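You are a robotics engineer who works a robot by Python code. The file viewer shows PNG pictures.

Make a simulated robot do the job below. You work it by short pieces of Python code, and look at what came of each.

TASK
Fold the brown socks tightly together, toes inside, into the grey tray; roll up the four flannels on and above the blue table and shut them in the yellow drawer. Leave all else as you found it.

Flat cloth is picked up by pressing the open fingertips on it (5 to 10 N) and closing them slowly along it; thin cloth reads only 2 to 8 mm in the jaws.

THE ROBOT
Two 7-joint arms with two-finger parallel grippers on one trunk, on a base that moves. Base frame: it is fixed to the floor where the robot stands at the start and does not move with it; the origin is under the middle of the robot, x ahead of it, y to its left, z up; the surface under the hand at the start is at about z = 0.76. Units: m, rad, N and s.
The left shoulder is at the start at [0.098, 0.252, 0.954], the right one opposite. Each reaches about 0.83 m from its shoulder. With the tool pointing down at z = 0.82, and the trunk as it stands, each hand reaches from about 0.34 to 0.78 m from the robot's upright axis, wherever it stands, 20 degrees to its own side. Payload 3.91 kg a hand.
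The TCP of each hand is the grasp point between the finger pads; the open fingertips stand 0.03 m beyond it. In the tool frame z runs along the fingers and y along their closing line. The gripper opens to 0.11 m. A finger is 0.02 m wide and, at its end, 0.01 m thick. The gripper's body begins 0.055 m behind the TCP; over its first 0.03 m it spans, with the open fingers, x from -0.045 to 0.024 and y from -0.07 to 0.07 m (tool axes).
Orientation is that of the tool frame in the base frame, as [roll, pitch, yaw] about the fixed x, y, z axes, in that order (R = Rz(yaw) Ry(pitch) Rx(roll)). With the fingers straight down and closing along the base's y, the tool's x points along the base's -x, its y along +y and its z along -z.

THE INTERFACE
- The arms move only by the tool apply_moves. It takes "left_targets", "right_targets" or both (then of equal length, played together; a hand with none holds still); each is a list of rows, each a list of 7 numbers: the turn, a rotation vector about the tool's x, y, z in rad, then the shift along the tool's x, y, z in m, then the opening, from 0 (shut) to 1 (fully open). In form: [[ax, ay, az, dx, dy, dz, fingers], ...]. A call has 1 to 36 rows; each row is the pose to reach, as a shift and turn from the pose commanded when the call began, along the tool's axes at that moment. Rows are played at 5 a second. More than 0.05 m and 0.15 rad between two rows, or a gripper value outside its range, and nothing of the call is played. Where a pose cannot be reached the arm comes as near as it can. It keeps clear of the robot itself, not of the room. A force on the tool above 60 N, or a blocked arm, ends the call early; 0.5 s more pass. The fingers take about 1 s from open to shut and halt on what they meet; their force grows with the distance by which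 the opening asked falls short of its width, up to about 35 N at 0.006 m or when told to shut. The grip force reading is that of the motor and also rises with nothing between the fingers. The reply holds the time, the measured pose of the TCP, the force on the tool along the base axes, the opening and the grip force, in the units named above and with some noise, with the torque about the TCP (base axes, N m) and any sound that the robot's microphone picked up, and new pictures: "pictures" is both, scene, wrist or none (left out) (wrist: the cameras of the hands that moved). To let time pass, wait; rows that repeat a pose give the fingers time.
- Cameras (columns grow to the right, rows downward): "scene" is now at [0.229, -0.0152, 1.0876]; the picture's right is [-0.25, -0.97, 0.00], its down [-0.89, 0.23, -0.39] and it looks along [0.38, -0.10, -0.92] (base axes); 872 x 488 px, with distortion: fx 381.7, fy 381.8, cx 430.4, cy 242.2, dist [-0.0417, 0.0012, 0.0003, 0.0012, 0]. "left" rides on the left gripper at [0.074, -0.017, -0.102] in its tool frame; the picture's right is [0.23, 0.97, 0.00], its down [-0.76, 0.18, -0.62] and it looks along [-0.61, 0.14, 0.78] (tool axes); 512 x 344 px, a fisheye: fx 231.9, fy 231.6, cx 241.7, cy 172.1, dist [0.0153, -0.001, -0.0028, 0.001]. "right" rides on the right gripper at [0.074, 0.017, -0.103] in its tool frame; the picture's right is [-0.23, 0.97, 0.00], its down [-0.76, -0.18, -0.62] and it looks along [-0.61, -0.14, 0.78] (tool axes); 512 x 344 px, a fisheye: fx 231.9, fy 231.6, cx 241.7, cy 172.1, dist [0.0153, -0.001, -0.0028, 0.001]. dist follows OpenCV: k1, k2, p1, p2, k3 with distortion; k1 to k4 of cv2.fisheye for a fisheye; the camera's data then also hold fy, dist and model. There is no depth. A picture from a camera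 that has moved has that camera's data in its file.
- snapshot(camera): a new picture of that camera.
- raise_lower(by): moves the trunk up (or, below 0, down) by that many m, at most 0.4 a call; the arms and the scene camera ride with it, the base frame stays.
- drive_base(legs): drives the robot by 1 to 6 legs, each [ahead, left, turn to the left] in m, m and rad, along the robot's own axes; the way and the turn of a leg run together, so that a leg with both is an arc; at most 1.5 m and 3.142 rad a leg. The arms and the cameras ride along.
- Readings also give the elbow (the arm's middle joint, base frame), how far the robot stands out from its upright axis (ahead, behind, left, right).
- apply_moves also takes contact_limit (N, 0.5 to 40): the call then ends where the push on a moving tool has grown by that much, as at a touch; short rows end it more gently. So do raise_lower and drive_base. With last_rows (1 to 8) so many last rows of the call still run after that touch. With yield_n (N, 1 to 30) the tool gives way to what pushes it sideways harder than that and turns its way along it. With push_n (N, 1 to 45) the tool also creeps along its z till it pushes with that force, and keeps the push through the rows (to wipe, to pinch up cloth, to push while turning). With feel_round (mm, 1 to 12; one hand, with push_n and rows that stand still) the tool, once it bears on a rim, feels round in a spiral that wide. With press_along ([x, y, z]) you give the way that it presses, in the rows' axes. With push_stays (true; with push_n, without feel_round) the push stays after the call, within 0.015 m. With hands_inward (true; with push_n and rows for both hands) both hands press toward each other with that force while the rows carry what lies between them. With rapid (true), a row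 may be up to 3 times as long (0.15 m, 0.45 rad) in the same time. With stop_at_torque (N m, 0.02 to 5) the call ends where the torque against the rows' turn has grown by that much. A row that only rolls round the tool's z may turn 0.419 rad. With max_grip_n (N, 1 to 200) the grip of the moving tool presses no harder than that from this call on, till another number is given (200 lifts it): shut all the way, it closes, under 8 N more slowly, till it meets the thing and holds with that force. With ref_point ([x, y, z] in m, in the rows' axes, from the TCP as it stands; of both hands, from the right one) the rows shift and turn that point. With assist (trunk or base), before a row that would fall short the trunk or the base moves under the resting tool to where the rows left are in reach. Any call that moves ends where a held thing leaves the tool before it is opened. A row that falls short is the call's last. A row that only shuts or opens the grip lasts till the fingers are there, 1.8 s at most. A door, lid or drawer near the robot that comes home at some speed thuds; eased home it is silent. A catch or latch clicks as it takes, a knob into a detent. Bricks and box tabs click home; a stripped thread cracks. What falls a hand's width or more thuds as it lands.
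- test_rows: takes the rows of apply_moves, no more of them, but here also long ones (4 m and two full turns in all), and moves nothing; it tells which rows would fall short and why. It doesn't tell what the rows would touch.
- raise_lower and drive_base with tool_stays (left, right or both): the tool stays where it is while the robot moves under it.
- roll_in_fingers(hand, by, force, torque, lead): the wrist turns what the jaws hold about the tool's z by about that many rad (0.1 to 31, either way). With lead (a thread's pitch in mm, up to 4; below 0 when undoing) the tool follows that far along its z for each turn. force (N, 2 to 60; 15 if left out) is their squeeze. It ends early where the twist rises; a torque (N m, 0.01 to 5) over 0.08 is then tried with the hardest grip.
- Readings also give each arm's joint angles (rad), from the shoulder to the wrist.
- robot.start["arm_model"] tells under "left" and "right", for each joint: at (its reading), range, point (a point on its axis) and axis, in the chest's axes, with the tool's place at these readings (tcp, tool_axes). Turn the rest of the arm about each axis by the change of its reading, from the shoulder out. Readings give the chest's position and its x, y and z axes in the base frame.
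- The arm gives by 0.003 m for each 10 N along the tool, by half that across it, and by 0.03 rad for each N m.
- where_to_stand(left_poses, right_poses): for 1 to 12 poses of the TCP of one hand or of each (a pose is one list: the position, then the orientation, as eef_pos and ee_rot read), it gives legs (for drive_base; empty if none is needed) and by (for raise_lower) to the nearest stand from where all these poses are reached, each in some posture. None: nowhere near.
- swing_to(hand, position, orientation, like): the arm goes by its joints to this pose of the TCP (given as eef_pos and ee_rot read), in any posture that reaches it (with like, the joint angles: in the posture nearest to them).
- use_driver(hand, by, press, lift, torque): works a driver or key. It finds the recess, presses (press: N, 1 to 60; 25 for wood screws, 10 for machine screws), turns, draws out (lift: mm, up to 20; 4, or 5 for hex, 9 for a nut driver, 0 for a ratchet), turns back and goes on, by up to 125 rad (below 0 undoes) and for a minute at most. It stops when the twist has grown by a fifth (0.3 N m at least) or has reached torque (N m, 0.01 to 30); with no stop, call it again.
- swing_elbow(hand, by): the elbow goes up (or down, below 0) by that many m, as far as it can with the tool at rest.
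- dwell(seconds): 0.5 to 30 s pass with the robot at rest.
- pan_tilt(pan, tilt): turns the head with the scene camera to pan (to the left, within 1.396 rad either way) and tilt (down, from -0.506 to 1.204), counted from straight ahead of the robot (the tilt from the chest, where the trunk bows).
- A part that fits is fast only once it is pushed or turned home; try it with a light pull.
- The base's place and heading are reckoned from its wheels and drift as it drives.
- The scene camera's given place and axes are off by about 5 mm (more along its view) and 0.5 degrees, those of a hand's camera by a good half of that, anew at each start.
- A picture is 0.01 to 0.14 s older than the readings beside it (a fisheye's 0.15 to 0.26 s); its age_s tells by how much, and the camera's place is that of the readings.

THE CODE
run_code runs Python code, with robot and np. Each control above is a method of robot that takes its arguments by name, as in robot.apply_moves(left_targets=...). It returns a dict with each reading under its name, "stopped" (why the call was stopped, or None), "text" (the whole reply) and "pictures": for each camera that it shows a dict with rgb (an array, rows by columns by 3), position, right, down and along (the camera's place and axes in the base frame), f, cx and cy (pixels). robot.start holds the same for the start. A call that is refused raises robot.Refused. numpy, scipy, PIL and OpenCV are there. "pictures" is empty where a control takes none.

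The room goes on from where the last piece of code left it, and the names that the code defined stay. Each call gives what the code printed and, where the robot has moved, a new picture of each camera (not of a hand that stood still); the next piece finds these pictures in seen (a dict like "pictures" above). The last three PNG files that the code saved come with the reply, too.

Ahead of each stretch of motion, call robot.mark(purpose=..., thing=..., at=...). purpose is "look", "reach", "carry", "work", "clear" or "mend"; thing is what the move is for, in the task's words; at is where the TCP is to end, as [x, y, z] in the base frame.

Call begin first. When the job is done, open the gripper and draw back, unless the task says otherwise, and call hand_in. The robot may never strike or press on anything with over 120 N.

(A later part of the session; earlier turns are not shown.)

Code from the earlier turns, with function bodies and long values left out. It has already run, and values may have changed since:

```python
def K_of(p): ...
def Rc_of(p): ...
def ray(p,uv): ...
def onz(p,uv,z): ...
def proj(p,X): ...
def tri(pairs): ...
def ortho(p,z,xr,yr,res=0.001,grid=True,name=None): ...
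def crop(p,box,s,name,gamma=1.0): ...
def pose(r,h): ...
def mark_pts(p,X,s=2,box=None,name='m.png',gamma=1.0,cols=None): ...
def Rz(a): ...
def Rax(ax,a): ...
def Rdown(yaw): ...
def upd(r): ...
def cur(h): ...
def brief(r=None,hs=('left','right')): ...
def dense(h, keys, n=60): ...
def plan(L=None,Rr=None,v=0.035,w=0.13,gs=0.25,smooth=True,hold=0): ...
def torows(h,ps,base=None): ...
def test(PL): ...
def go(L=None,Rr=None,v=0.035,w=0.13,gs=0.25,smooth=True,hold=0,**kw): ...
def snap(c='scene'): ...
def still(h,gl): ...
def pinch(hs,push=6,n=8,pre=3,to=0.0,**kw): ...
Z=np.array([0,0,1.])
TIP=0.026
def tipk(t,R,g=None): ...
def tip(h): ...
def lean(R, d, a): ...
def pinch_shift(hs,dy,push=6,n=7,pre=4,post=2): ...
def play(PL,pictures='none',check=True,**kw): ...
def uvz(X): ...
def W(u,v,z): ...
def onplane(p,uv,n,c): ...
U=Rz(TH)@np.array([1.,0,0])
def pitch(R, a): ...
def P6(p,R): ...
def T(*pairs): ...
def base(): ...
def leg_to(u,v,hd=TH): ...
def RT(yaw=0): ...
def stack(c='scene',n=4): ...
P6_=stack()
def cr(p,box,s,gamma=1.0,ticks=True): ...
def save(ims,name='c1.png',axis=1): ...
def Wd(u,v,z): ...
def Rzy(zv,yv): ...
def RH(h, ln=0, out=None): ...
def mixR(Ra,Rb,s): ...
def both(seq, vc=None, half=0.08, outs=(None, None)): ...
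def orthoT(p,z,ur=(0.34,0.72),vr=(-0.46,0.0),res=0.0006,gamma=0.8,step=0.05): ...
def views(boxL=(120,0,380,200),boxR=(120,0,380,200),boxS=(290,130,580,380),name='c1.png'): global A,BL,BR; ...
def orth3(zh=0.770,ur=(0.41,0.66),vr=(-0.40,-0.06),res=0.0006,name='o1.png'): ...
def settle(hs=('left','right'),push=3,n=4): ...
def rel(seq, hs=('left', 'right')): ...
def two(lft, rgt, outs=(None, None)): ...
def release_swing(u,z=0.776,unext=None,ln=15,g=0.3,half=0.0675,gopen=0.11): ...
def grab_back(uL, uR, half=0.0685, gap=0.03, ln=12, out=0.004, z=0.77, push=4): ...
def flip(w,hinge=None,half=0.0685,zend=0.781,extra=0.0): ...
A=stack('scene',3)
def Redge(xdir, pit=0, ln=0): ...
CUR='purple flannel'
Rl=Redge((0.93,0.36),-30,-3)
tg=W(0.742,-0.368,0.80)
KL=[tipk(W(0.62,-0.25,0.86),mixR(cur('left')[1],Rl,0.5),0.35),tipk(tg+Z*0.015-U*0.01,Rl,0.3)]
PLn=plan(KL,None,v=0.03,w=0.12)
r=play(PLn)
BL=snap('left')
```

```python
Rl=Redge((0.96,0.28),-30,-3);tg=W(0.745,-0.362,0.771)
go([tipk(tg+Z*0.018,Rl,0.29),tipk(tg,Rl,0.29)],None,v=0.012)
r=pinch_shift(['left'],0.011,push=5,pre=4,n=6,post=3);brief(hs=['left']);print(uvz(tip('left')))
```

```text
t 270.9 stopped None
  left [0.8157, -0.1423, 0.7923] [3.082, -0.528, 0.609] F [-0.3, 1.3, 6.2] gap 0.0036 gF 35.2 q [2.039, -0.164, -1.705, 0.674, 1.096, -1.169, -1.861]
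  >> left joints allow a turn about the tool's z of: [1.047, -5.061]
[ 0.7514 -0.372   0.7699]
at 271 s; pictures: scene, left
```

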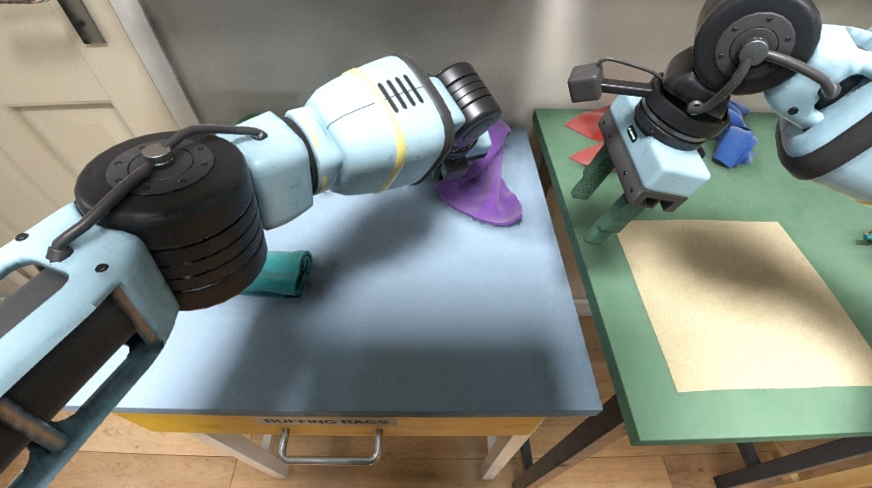

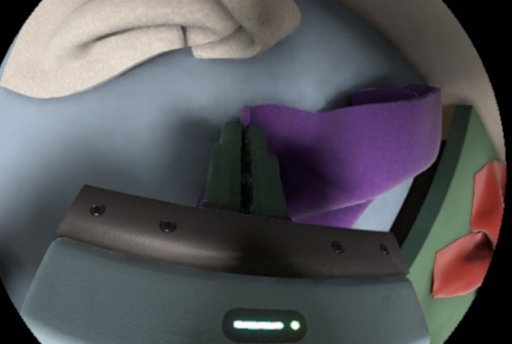

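```python
VC=-0.358
R0_=cur('left')[1];R1_=RH('left',-4)
KL=[tipk(W(0.735,-0.35,0.785),mixR(R0_,R1_,0.15)),tipk(W(0.67,-0.30,0.785),mixR(R0_,R1_,0.6)),tipk(W(0.595,-0.272,0.775),R1_)]
KR=[tipk(W(0.545,-0.52,0.875),RH('right',-5),0.45),tipk(W(0.56,-0.50,0.86),RH('right',-5),0.35),tipk(W(0.60,-0.47,0.835),RH('right',-5),0.3)]
robot.mark(purpose="carry", thing=CUR, at=list(KL[-1][0]))
go(KL,KR,v=0.02,w=0.11);brief()
A=stack('scene',2);BR=snap('right')
save([cr(A,(330,120,560,290),3.5,0.7),cr(BR,(130,0,400,220),2.5,0.6),orthoT(BR,0.770,(0.55,0.77),(-0.54,-0.36),0.0004,0.6,0.02)])
```

```text
t 274.3 stopped None
  left [0.6456, -0.0845, 0.7989] [3.079, 0.108, 1.866] F [0.5, 0.2, 0.3] gap 0.0031 gF 35.0 q [1.937, 0.424, -1.428, 1.517, 1.368, -1.489, -0.496]
  right [0.7109, -0.2806, 0.8597] [3.049, -0.231, 1.887] F [-0.5, 0.3, -0.2] gap 0.0319 gF 0.0 q [1.943, 0.553, -1.267, 1.597, -1.698, 1.52, -0.578]
  >> left joints allow a turn about the tool's z of: [2.443, -3.665]
  >> right joints allow a turn about the tool's z of: [3.665, -2.269]
at 274 s; pictures: scene, right, left, c1.png
```

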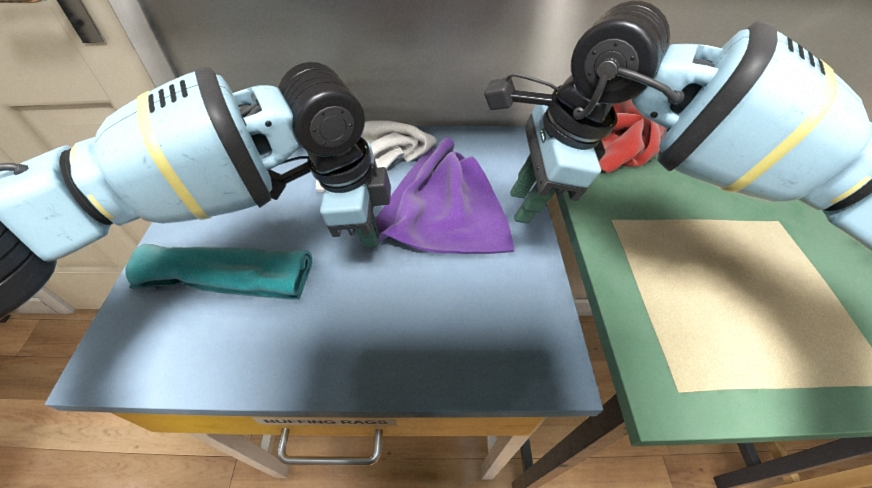

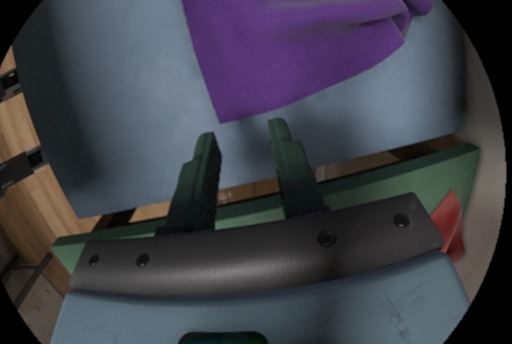

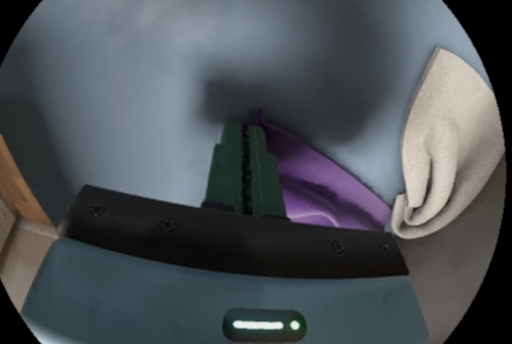

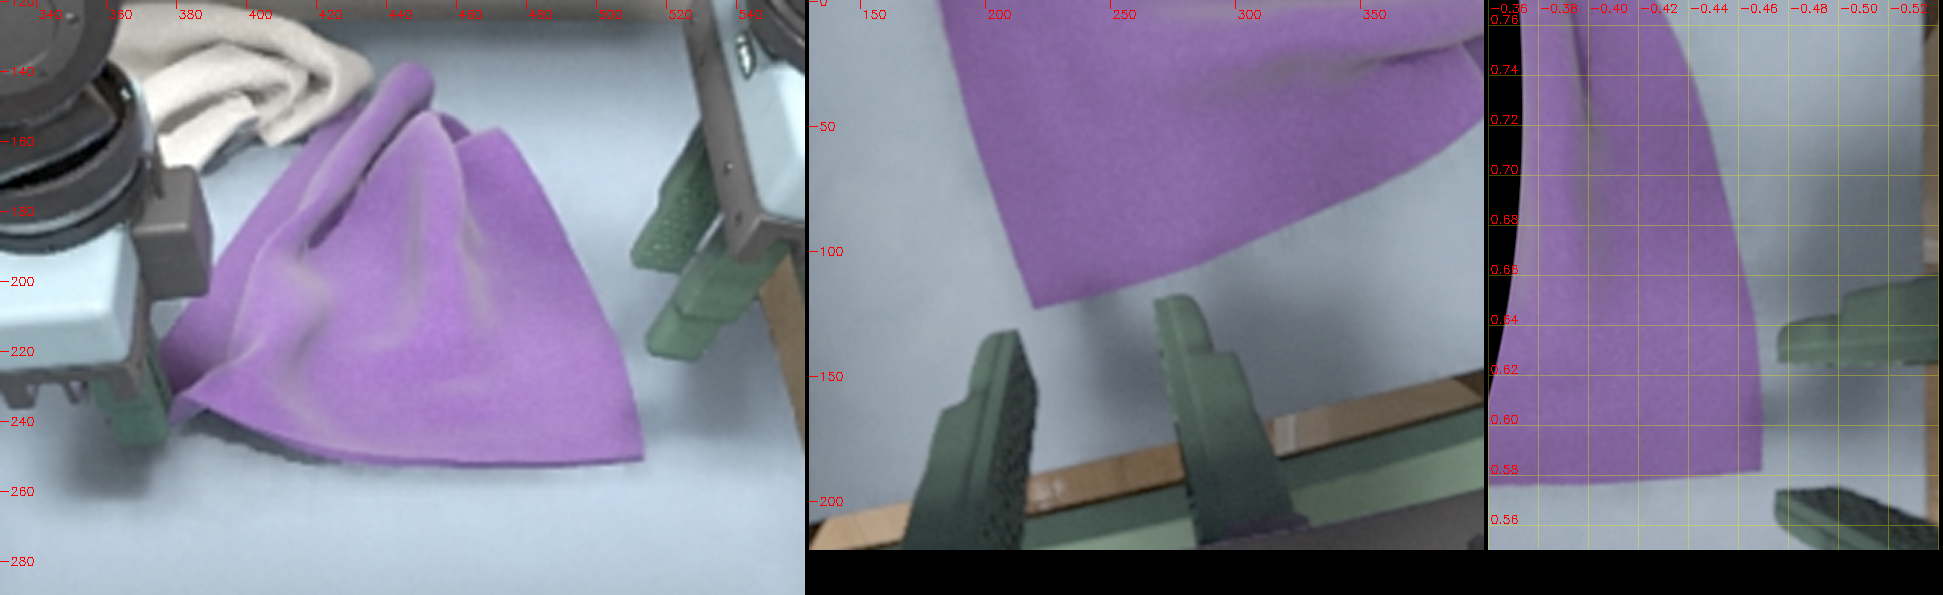

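```python
def pinch_edge(h,u,v,R,z=0.7675,sh=0.011):
    robot.mark(purpose="reach", thing="corner of the "+CUR, at=list(W(u,v,z+TIP)))
    K=[tipk(W(u,v,z+0.02),R,0.29),tipk(W(u,v,z),R,0.29)]
    go(*( (K,None) if h=='left' else (None,K)),v=0.014)
    r=pinch_shift([h],sh,push=5,pre=4,n=6,post=3);print(h,uvz(tip(h)),r[h+'_finger_gap'],r[h+'_gripper_force']);return r
r=pinch_edge('right',0.588,-0.436,RH('right',-4))
if r['right_finger_gap']>0.0015:
    hf=np.linalg.norm(tip('left')-tip('right'))/2;print(hf)
    vc0=(uvz(tip('left'))[1]+uvz(tip('right'))[1])/2
    KL,KR=both([(0.585,0.80,-4,0,hf),(0.52,0.91,-6,0,hf+0.001),(0.44,1.03,-8,0,hf+0.002)])
    robot.mark(purpose="work", thing=CUR, at=list(W(0.6,VC-0.08,0.81)))
    go(KL,KR,v=0.022);brief()
```

```text
right [ 0.5991 -0.4352  0.7658] 0.0039 34.7
0.08158290443747866
t 282.7 stopped None
  left [0.4961, -0.1317, 1.0551] [3.002, 0.105, 1.854] F [0.1, 0.1, 0.0] gap 0.0031 gF 34.7 q [2.449, 0.525, -1.255, 1.998, 1.873, -1.763, -0.03]
  right [0.5492, -0.3008, 1.0528] [2.999, -0.223, 1.902] F [-0.6, 0.2, -0.5] gap 0.0039 gF 35.1 q [2.309, 0.581, -1.103, 2.046, -1.314, 1.759, -0.052]
  >> left joints allow a turn about the tool's z of: [2.967, -3.142]
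  >> right joints allow a turn about the tool's z of: [3.142, -2.967]
at 283 s; pictures: scene, right, left
```

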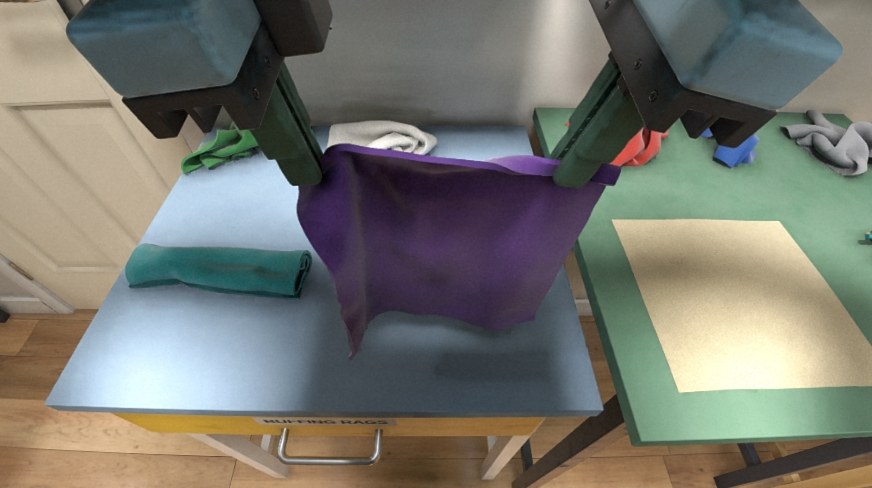

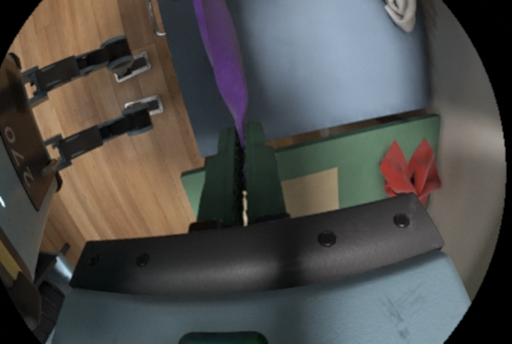

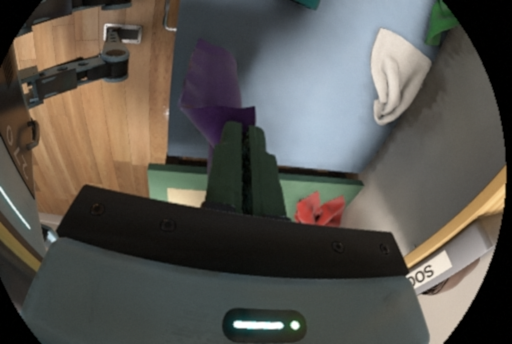

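```python
hf=0.0875
KL,KR=both([(0.412,1.005,-8,0),(0.425,0.968,-8,0),(0.495,0.905,-10,0),(0.565,0.85,-14,0),(0.615,0.812,-22,0)],half=hf)
go(KL,KR,v=0.018,w=0.07);brief()
def views(boxL=(120,0,380,200),boxR=(120,0,380,200),boxS=(290,160,580,390),name='c1.png'):
    global A,BL,BR
    A=snap();BL=snap('left');BR=snap('right')
    save([cr(BL,boxL,1.9,0.55),cr(A,boxS,1.7,0.7),cr(BR,boxR,1.9,0.55)],name)
def orth3(zh=0.770,ur=(0.41,0.66),res=0.0007,name='o1.png'):
    vr=(VC-0.15,VC+0.15)
    save([orthoT(BL,zh,ur,vr,res,0.55,0.02),orthoT(A,zh+0.006,ur,vr,res,0.7,0.02),orthoT(BR,zh,ur,vr,res,0.55,0.02)],name)
A=snap();BL=snap('left');BR=snap('right');orth3(0.766,(0.38,0.66))
```

```text
t 289.8 stopped None
  left [0.6585, -0.0793, 0.8359] [2.758, 0.098, 1.826] F [0.6, -0.1, -0.2] gap 0.0028 gF 34.8 q [2.068, 0.503, -1.559, 1.73, 1.164, -1.328, -0.323]
  right [0.7105, -0.2544, 0.8353] [2.749, -0.215, 1.955] F [-0.9, 0.8, -0.1] gap 0.0039 gF 35.0 q [1.923, 0.576, -1.382, 1.766, -2.002, 1.302, -0.431]
  >> left joints allow a turn about the tool's z of: [2.793, -4.363]
  >> right joints allow a turn about the tool's z of: [4.014, -2.618]
at 290 s; pictures: scene, right, left, o1.png
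```

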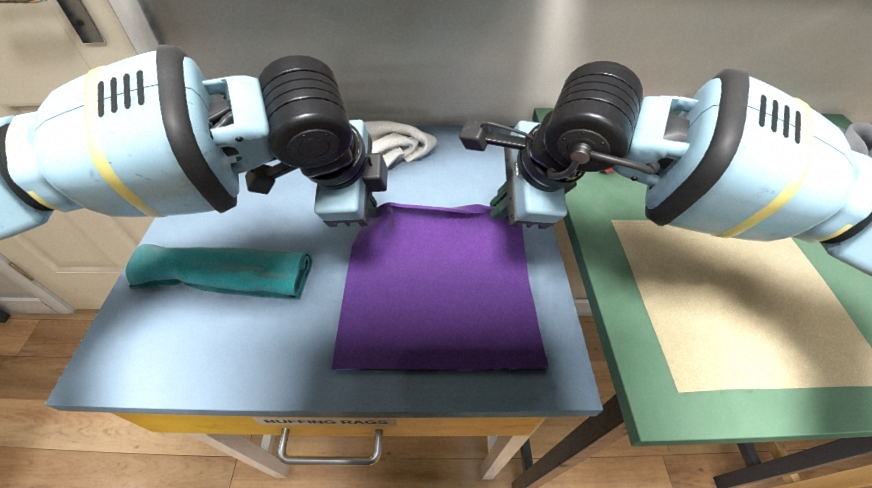

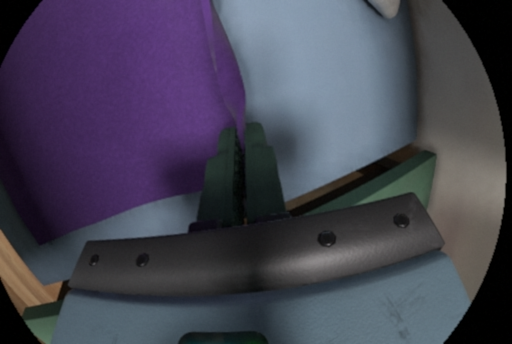

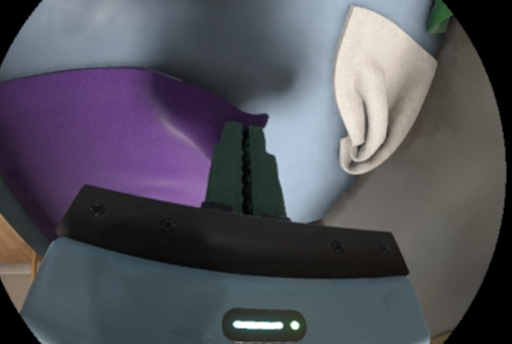

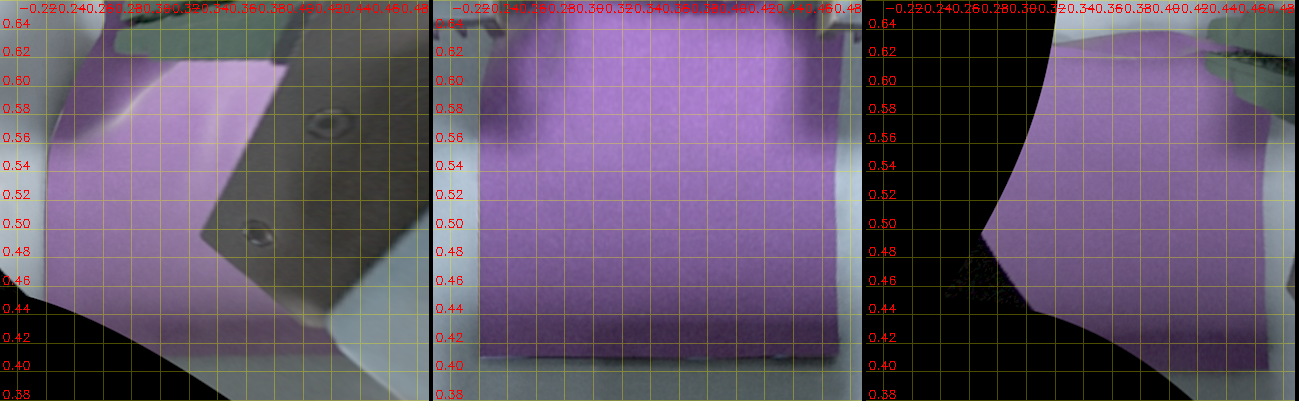

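```python
KL,KR=both([(0.613,0.796,-32,0),(0.605,0.785,-42,0),(0.595,0.778,-46,0),(0.589,0.776,-46,0)],half=hf-0.001)
go(KL,KR,v=0.014,w=0.07)
views(name='c0.png')
KL,KR=both([(0.588,0.779,-46,0.11,hf-0.001),(0.568,0.784,-46,0.12,hf-0.001),(0.562,0.81,-34,0.2,0.08),(0.59,0.825,-8,0.25,0.074),(0.612,0.808,12,0.25,0.0685)])
robot.mark(purpose="clear", thing=CUR+" roll", at=list(KR[-1][0]))
go(KL,KR,v=0.014,w=0.13,gs=0.05)
views();orth3(0.770,(0.52,0.66))
```

```text
at 295 s; pictures: scene, right, left, c0.png, c1.png, o1.png
```

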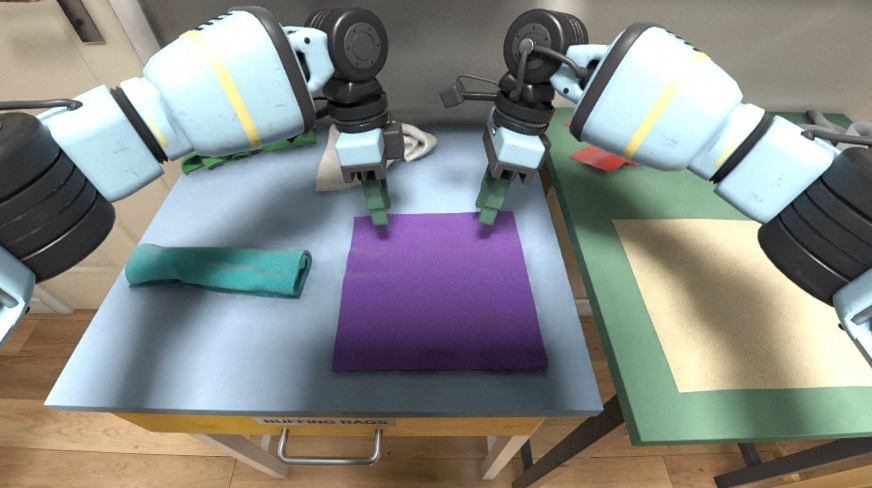

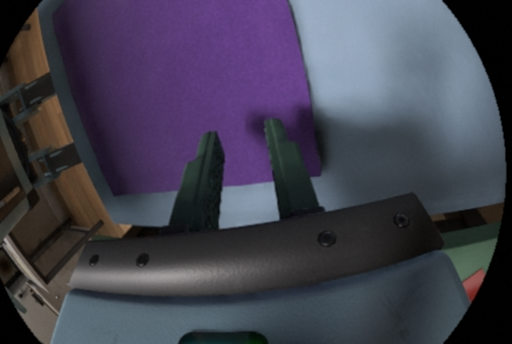

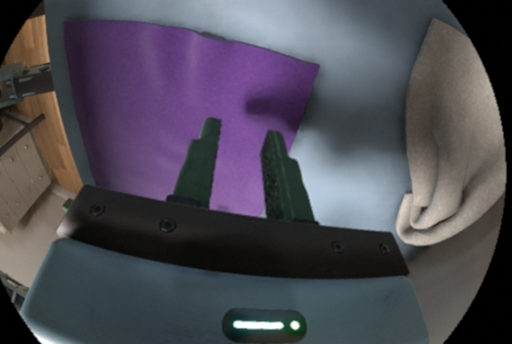

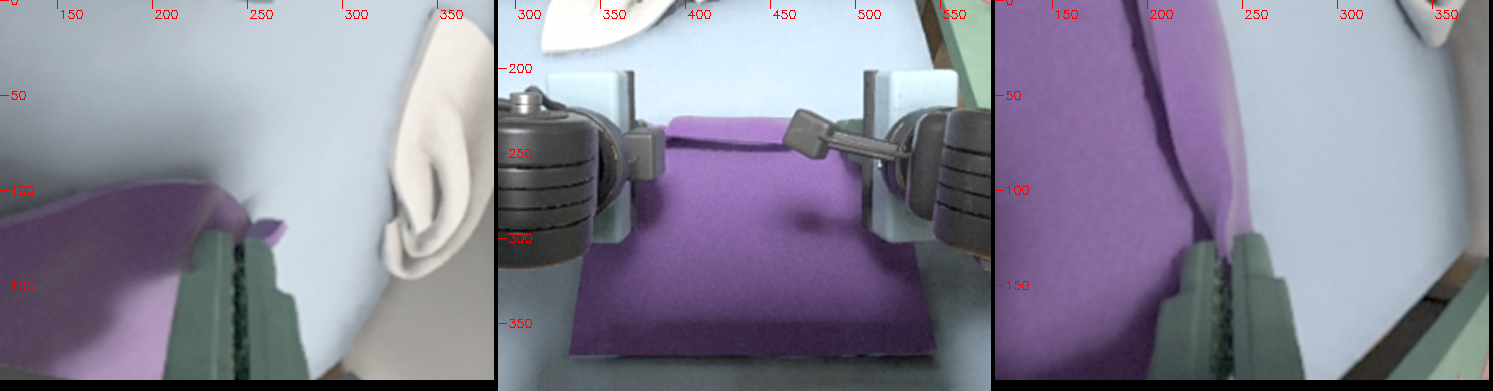

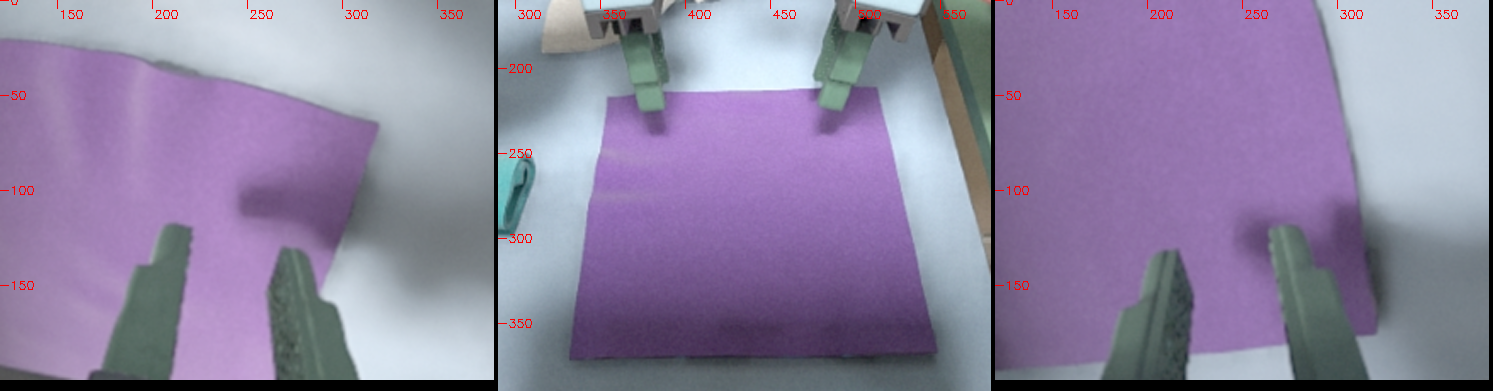

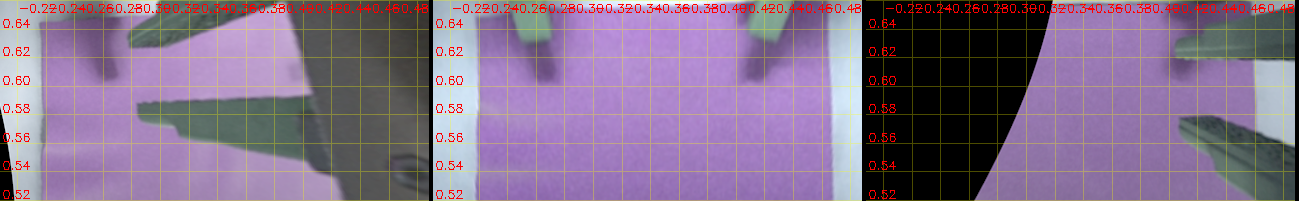

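```python
print(uvz(onz(A,[(332,370),(547,367)],0.772)),uvz(onz(BL,[(63,20)],0.766)),uvz(onz(BR,[(113,195)],0.766)))
VC=-0.365;hf=0.074
KL,KR=both([(0.53,0.815,4,0.35),(0.44,0.795,0,0.42),(0.437,0.768,0,0.42)],half=hf)
robot.mark(purpose="mend", thing="near edge of the "+CUR, at=list(KR[-1][0]))
go(KL,KR,v=0.02)
r=pinch_shift(['left','right'],0.010,push=5,pre=3,n=7,post=3);brief()
views(boxS=(290,200,580,420))
```

```text
[[ 0.4087 -0.2417  0.772 ]
 [ 0.4119 -0.4904  0.772 ]] [[ 0.4044 -0.2395  0.766 ]] [[ 0.4024 -0.487   0.766 ]]
t 300.9 stopped None
  left [0.5121, -0.1461, 0.7921] [3.135, 0.105, 1.869] F [-0.8, -1.3, 4.5] gap 0.0087 gF 22.4 q [1.969, 0.517, -1.562, 2.028, 1.391, -1.463, -0.058]
  right [0.557, -0.2959, 0.7938] [3.135, -0.229, 1.873] F [-1.3, 1.0, 5.3] gap 0.0045 gF 34.9 q [1.801, 0.653, -1.381, 2.098, -1.792, 1.457, -0.171]
  >> left joints allow a turn about the tool's z of: [2.967, -3.142]
  >> right joints allow a turn about the tool's z of: [3.316, -2.793]
at 301 s; pictures: scene, right, left, c1.png
```

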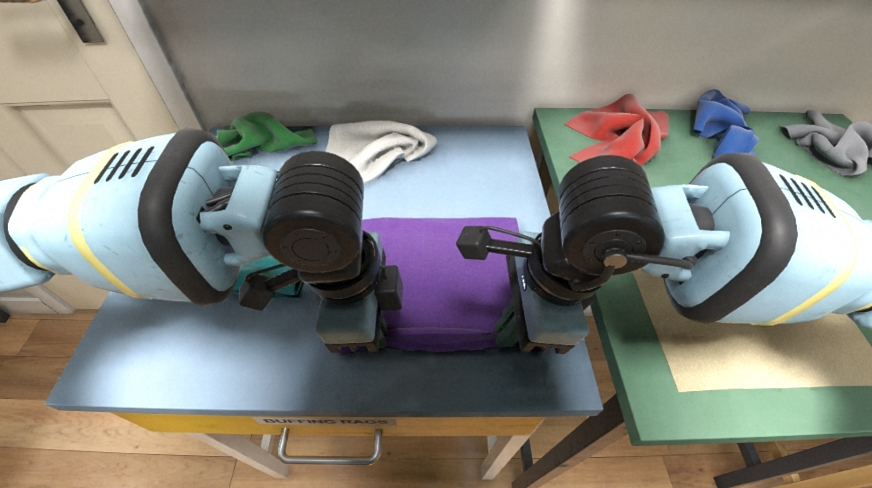

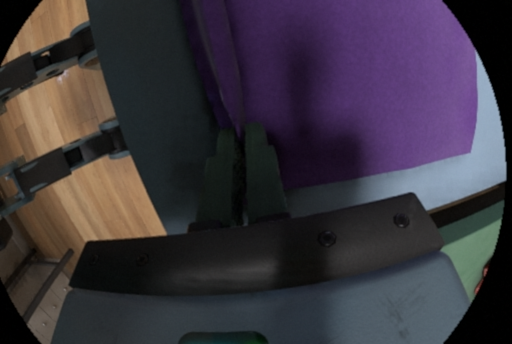

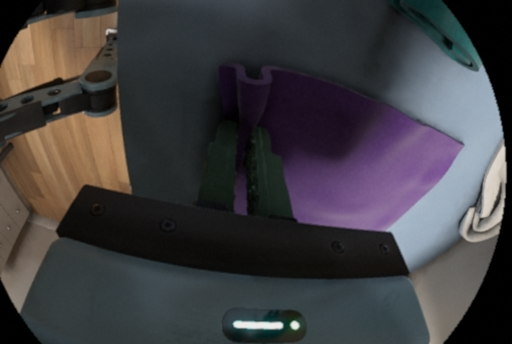

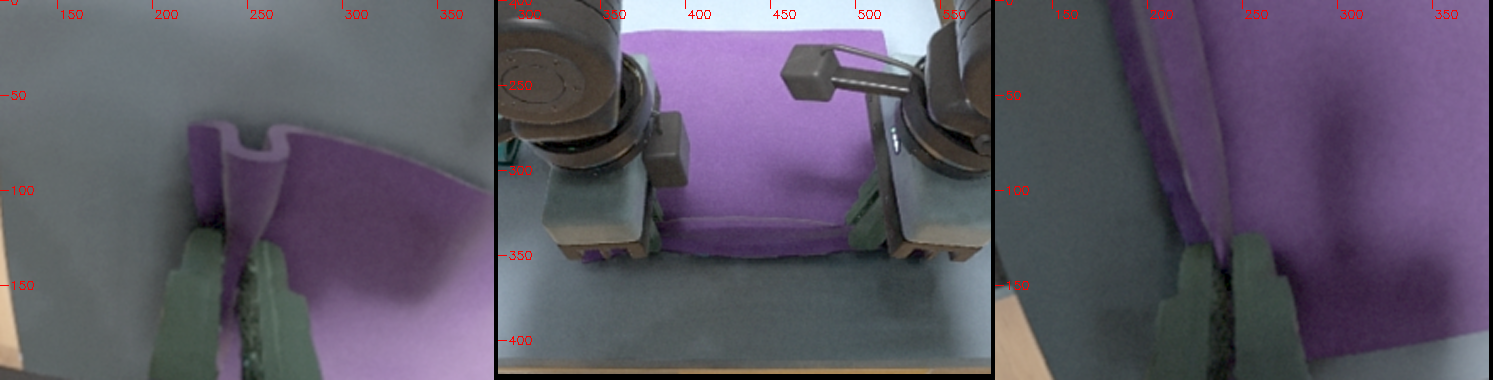

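```python
import inspect
views(boxL=(100,40,400,300),boxR=(100,40,400,300),boxS=(250,100,650,480))
save([cr(A,(0,0,872,488),1.5,0.8)],'s.png')
print(uvz(tip('left')),uvz(tip('right')),VC,hf)
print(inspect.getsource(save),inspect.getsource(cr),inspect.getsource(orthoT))
```

```text
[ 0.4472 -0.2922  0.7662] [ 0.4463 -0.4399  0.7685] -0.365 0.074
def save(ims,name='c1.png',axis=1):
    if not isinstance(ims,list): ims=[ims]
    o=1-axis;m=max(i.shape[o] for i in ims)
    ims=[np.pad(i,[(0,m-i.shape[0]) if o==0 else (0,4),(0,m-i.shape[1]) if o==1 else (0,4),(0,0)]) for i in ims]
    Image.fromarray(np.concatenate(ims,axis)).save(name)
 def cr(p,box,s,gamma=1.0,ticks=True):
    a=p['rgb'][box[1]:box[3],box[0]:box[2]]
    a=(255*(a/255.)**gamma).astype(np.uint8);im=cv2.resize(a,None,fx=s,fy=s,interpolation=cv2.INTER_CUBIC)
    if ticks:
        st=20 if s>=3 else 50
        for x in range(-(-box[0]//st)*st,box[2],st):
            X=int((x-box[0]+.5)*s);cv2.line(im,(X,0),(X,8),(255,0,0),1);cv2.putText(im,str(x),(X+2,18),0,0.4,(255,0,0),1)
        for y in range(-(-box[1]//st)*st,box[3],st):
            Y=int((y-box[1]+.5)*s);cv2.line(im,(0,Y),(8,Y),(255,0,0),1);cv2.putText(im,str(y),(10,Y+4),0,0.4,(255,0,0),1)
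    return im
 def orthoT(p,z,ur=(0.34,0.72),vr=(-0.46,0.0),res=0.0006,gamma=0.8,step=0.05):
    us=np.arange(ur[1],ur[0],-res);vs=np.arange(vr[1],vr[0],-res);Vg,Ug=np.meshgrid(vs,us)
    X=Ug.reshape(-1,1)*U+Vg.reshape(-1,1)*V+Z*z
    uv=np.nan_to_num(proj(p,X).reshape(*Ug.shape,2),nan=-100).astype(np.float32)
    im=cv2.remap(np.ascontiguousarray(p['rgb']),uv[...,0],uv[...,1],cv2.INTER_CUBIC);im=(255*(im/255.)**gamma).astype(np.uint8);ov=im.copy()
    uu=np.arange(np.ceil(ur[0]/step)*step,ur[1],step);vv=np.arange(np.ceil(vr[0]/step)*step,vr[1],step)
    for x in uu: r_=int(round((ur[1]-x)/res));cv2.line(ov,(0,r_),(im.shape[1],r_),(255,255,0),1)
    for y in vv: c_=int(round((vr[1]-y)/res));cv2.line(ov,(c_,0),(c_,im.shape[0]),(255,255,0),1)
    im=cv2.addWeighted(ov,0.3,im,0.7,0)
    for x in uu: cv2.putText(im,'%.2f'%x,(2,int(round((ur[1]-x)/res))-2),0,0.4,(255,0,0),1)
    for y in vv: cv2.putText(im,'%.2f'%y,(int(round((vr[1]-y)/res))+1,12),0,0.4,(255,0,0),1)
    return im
at 301 s; pictures: c1.png, s.png
```

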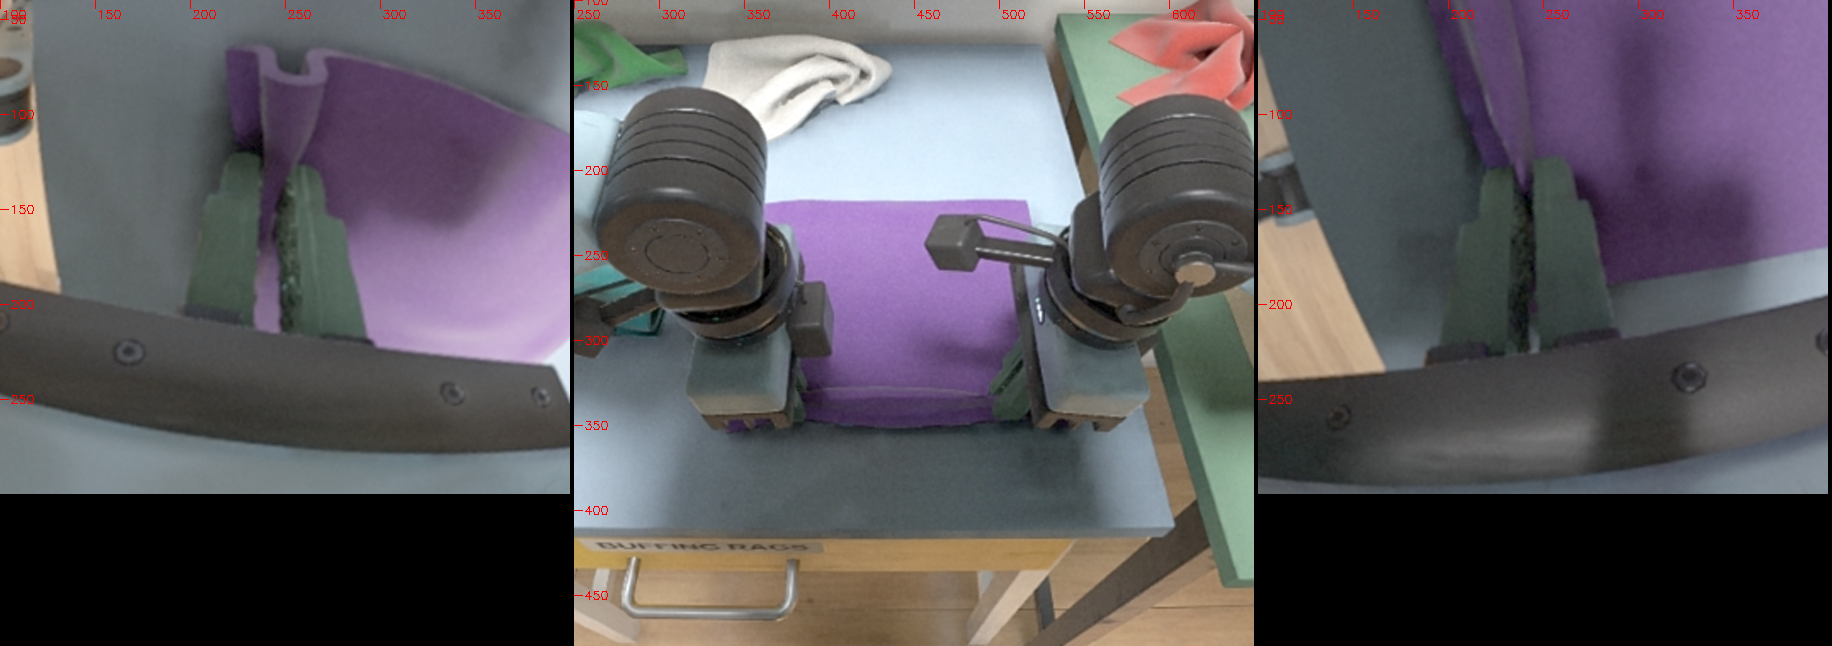

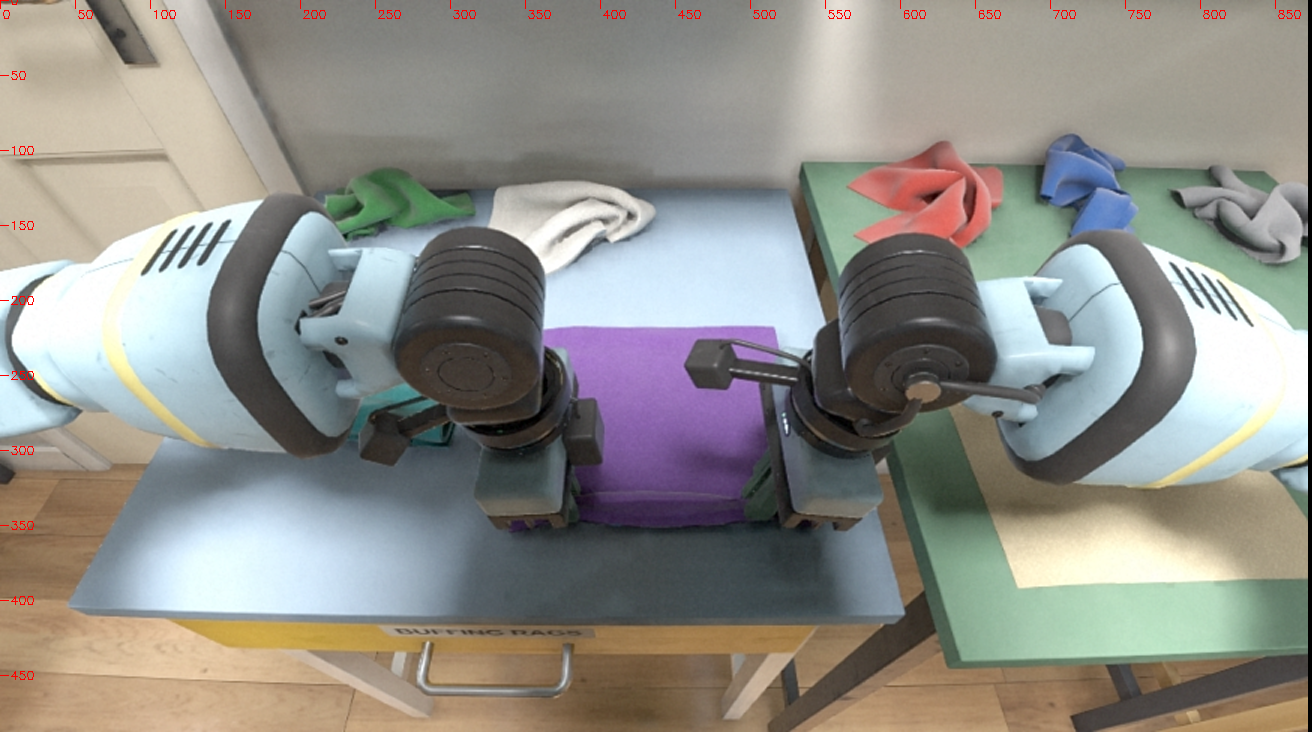

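```python
KL,KR=both([(0.445,0.80,-4,0),(0.435,0.90,-6,0),(0.415,0.985,-8,0)],half=hf)
robot.mark(purpose="work", thing=CUR, at=list(KR[-1][0]))
r=go(KL,KR,v=0.03);brief()
A=snap();BL=snap('left');BR=snap('right')
save([cr(BL,(0,0,512,344),1.2,0.6),cr(A,(200,100,680,488),1.3,0.7),cr(BR,(0,0,512,344),1.2,0.6)],'c1.png')
```

```text
t 303.3 stopped None
  left [0.4782, -0.1548, 1.0083] [3.002, 0.105, 1.85] F [0.2, -0.6, -0.1] gap 0.0087 gF 22.8 q [2.344, 0.49, -1.253, 2.128, 1.785, -1.728, 0.099]
  right [0.5252, -0.3038, 1.0076] [3.007, -0.222, 1.896] F [-0.7, 0.6, -0.2] gap 0.0045 gF 35.0 q [2.203, 0.59, -1.103, 2.189, -1.386, 1.73, 0.049]
  >> left joints allow a turn about the tool's z of: [3.142, -2.967]
  >> right joints allow a turn about the tool's z of: [2.967, -2.967]
at 303 s; pictures: scene, right, left, c1.png
```

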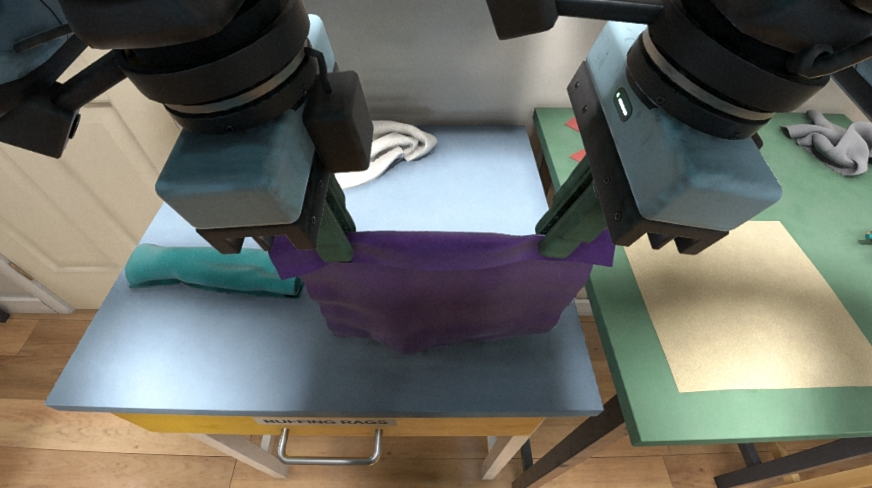

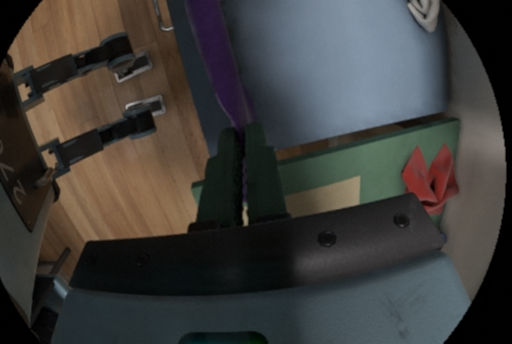

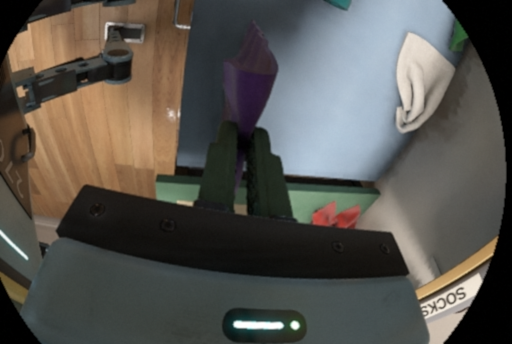

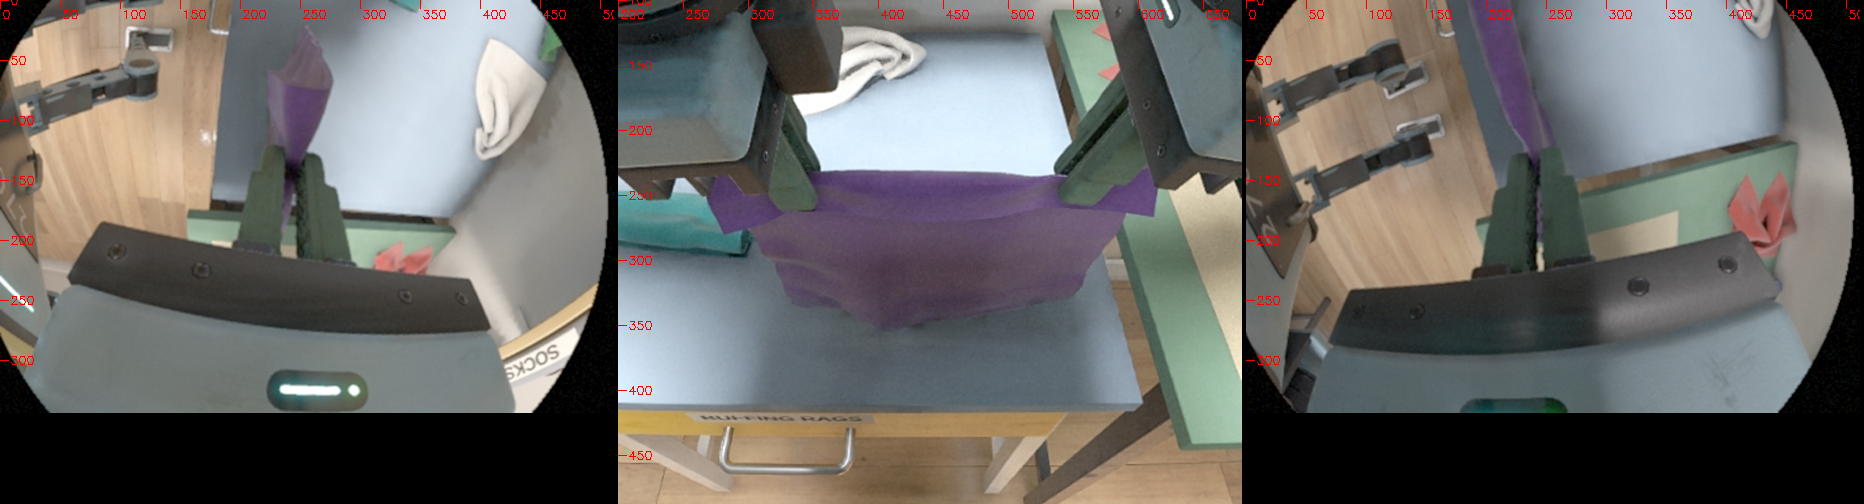

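```python
save([cr(BL,(190,0,320,160),4,0.5),cr(A,(250,200,640,380),2.6,0.6)],'c1.png')
print(T([(A,(330,337)),(BL,(253,22))]))
for px in [(330,337),(405,353),(550,329)]:
    for u in (0.41,0.43):
        print(px,u,uvz(onplane(A,px,W(u,0,0),U)))
```

```text
Traceback (most recent call last):
  File "code97", line 2, in <module>
    print(T([(A,(330,337)),(BL,(253,22))]))
          ~^^^^^^^^^^^^^^^^^^^^^^^^^^^^^^^
  File "code35", line 3, in T
    def T(*pairs): X,e=tri(pairs); return np.round(uvz(X),4),e
                       ~~~^^^^^^^
  File "code2", line 34, in tri
    d=ray(p,uv)[0];M=np.eye(3)-np.outer(d,d);A+=M;b+=M@np.array(p['position'])
      ~~~^^^^^^
  File "code2", line 8, in ray
    uv=np.array(uv,float).reshape(-1,1,2)
       ~~~~~~~~^^^^^^^^^^
ValueError: setting an array element with a sequence. The requested array has an inhomogeneous shape after 1 dimensions. The detected shape was (2,) + inhomogeneous part.
at 303 s; pictures: c1.png
```

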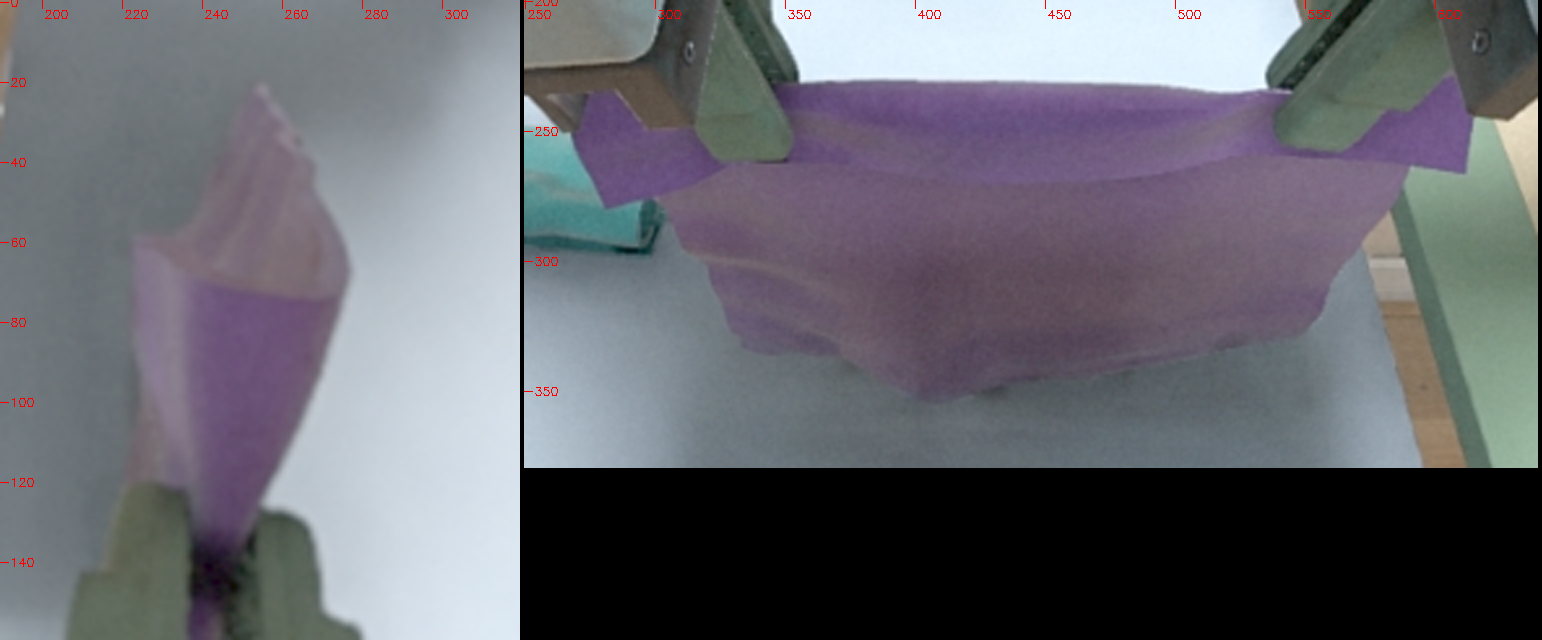

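```python
print(T((A,(332,337)),(BL,(255,21))))
for px in [(332,337),(405,353),(550,329)]:
    for u in (0.40,0.42,0.44):
        print(px,u,uvz(onplane(A,px,W(u,0,0),U)))
print(uvz(tip('left')),uvz(tip('right')))
print('corner L',T((A,(281,279)),(BL,(223,59))))
```

```text
(array([ 0.4437, -0.2399,  0.7869]), [array([ 0.6, -0.7]), array([-0.5, -0.6])])
(332, 337) 0.4 [[ 2.3908  0.8858 -3.2535]
 [ 0.7309 -0.073   0.1892]
 [ 0.     -0.4952  1.7053]]
(332, 337) 0.42 [[ 2.2769  0.82   -3.0173]
 [ 0.6961 -0.0931  0.2614]
 [-0.     -0.4952  1.7053]]
(332, 337) 0.44 [[ 2.1734  0.7603 -2.8027]
 [ 0.6645 -0.1113  0.3271]
 [-0.     -0.4952  1.7053]]
(405, 353) 0.4 [[ 2.3908 -0.0132 -3.7369]
 [ 0.7309 -0.2773  0.0793]
 [ 0.     -0.3936  1.7599]]
(405, 353) 0.42 [[ 2.2769 -0.0314 -3.4751]
 [ 0.6961 -0.2829  0.1594]
 [-0.     -0.3936  1.7599]]
(405, 353) 0.44 [[ 2.1734 -0.0478 -3.2372]
 [ 0.6645 -0.2879  0.2321]
 [-0.     -0.3936  1.7599]]
(550, 329) 0.4 [[ 2.3908 -1.8198 -3.0435]
 [ 0.7309 -0.688   0.237 ]
 [ 0.     -0.1896  1.6816]]
(550, 329) 0.42 [[ 2.2769 -1.7422 -2.8185]
 [ 0.6961 -0.6643  0.3058]
 [ 0.     -0.1896  1.6816]]
(550, 329) 0.44 [[ 2.1734 -1.6716 -2.6139]
 [ 0.6645 -0.6427  0.3683]
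 [-0.     -0.1896  1.6816]]
[ 0.4156 -0.2906  0.9827] [ 0.4168 -0.4383  0.9825]
corner L (array([ 0.3975, -0.2448,  0.9714]), [array([-1.9,  2.3]), array([2.5, 2.7])])
at 303 s; pictures: none, as the robot has not moved
```

```python
KL,KR=both([(0.402,0.972,-8,0),(0.412,0.943,-8,0),(0.48,0.892,-12,0),(0.55,0.842,-22,0),(0.598,0.802,-37,0),(0.612,0.784,-45,0)],half=hf)
robot.mark(purpose="work", thing=CUR, at=list(KR[-1][0]))
r=go(KL,KR,v=0.022);brief()
views(boxL=(100,0,400,220),boxR=(100,0,400,220),boxS=(270,140,600,420))
orth3(ur=(0.37,0.68))
```

```text
t 306.8 stopped None
  left [0.6516, -0.1017, 0.8021] [2.354, 0.073, 1.793] F [1.0, -1.6, 0.2] gap 0.0064 gF 14.1 q [1.969, 0.503, -1.693, 1.944, 0.546, -1.299, 0.023]
  right [0.6989, -0.2515, 0.8023] [2.341, -0.162, 2.03] F [-2.1, 2.3, 0.0] gap 0.0042 gF 35.2 q [1.765, 0.634, -1.459, 1.991, -2.634, 1.192, -0.188]
  >> left joints allow a turn about the tool's z of: [3.84, -4.363]
  >> right joints allow a turn about the tool's z of: [3.84, -3.84]
at 307 s; pictures: scene, right, left, c1.png, o1.png
```

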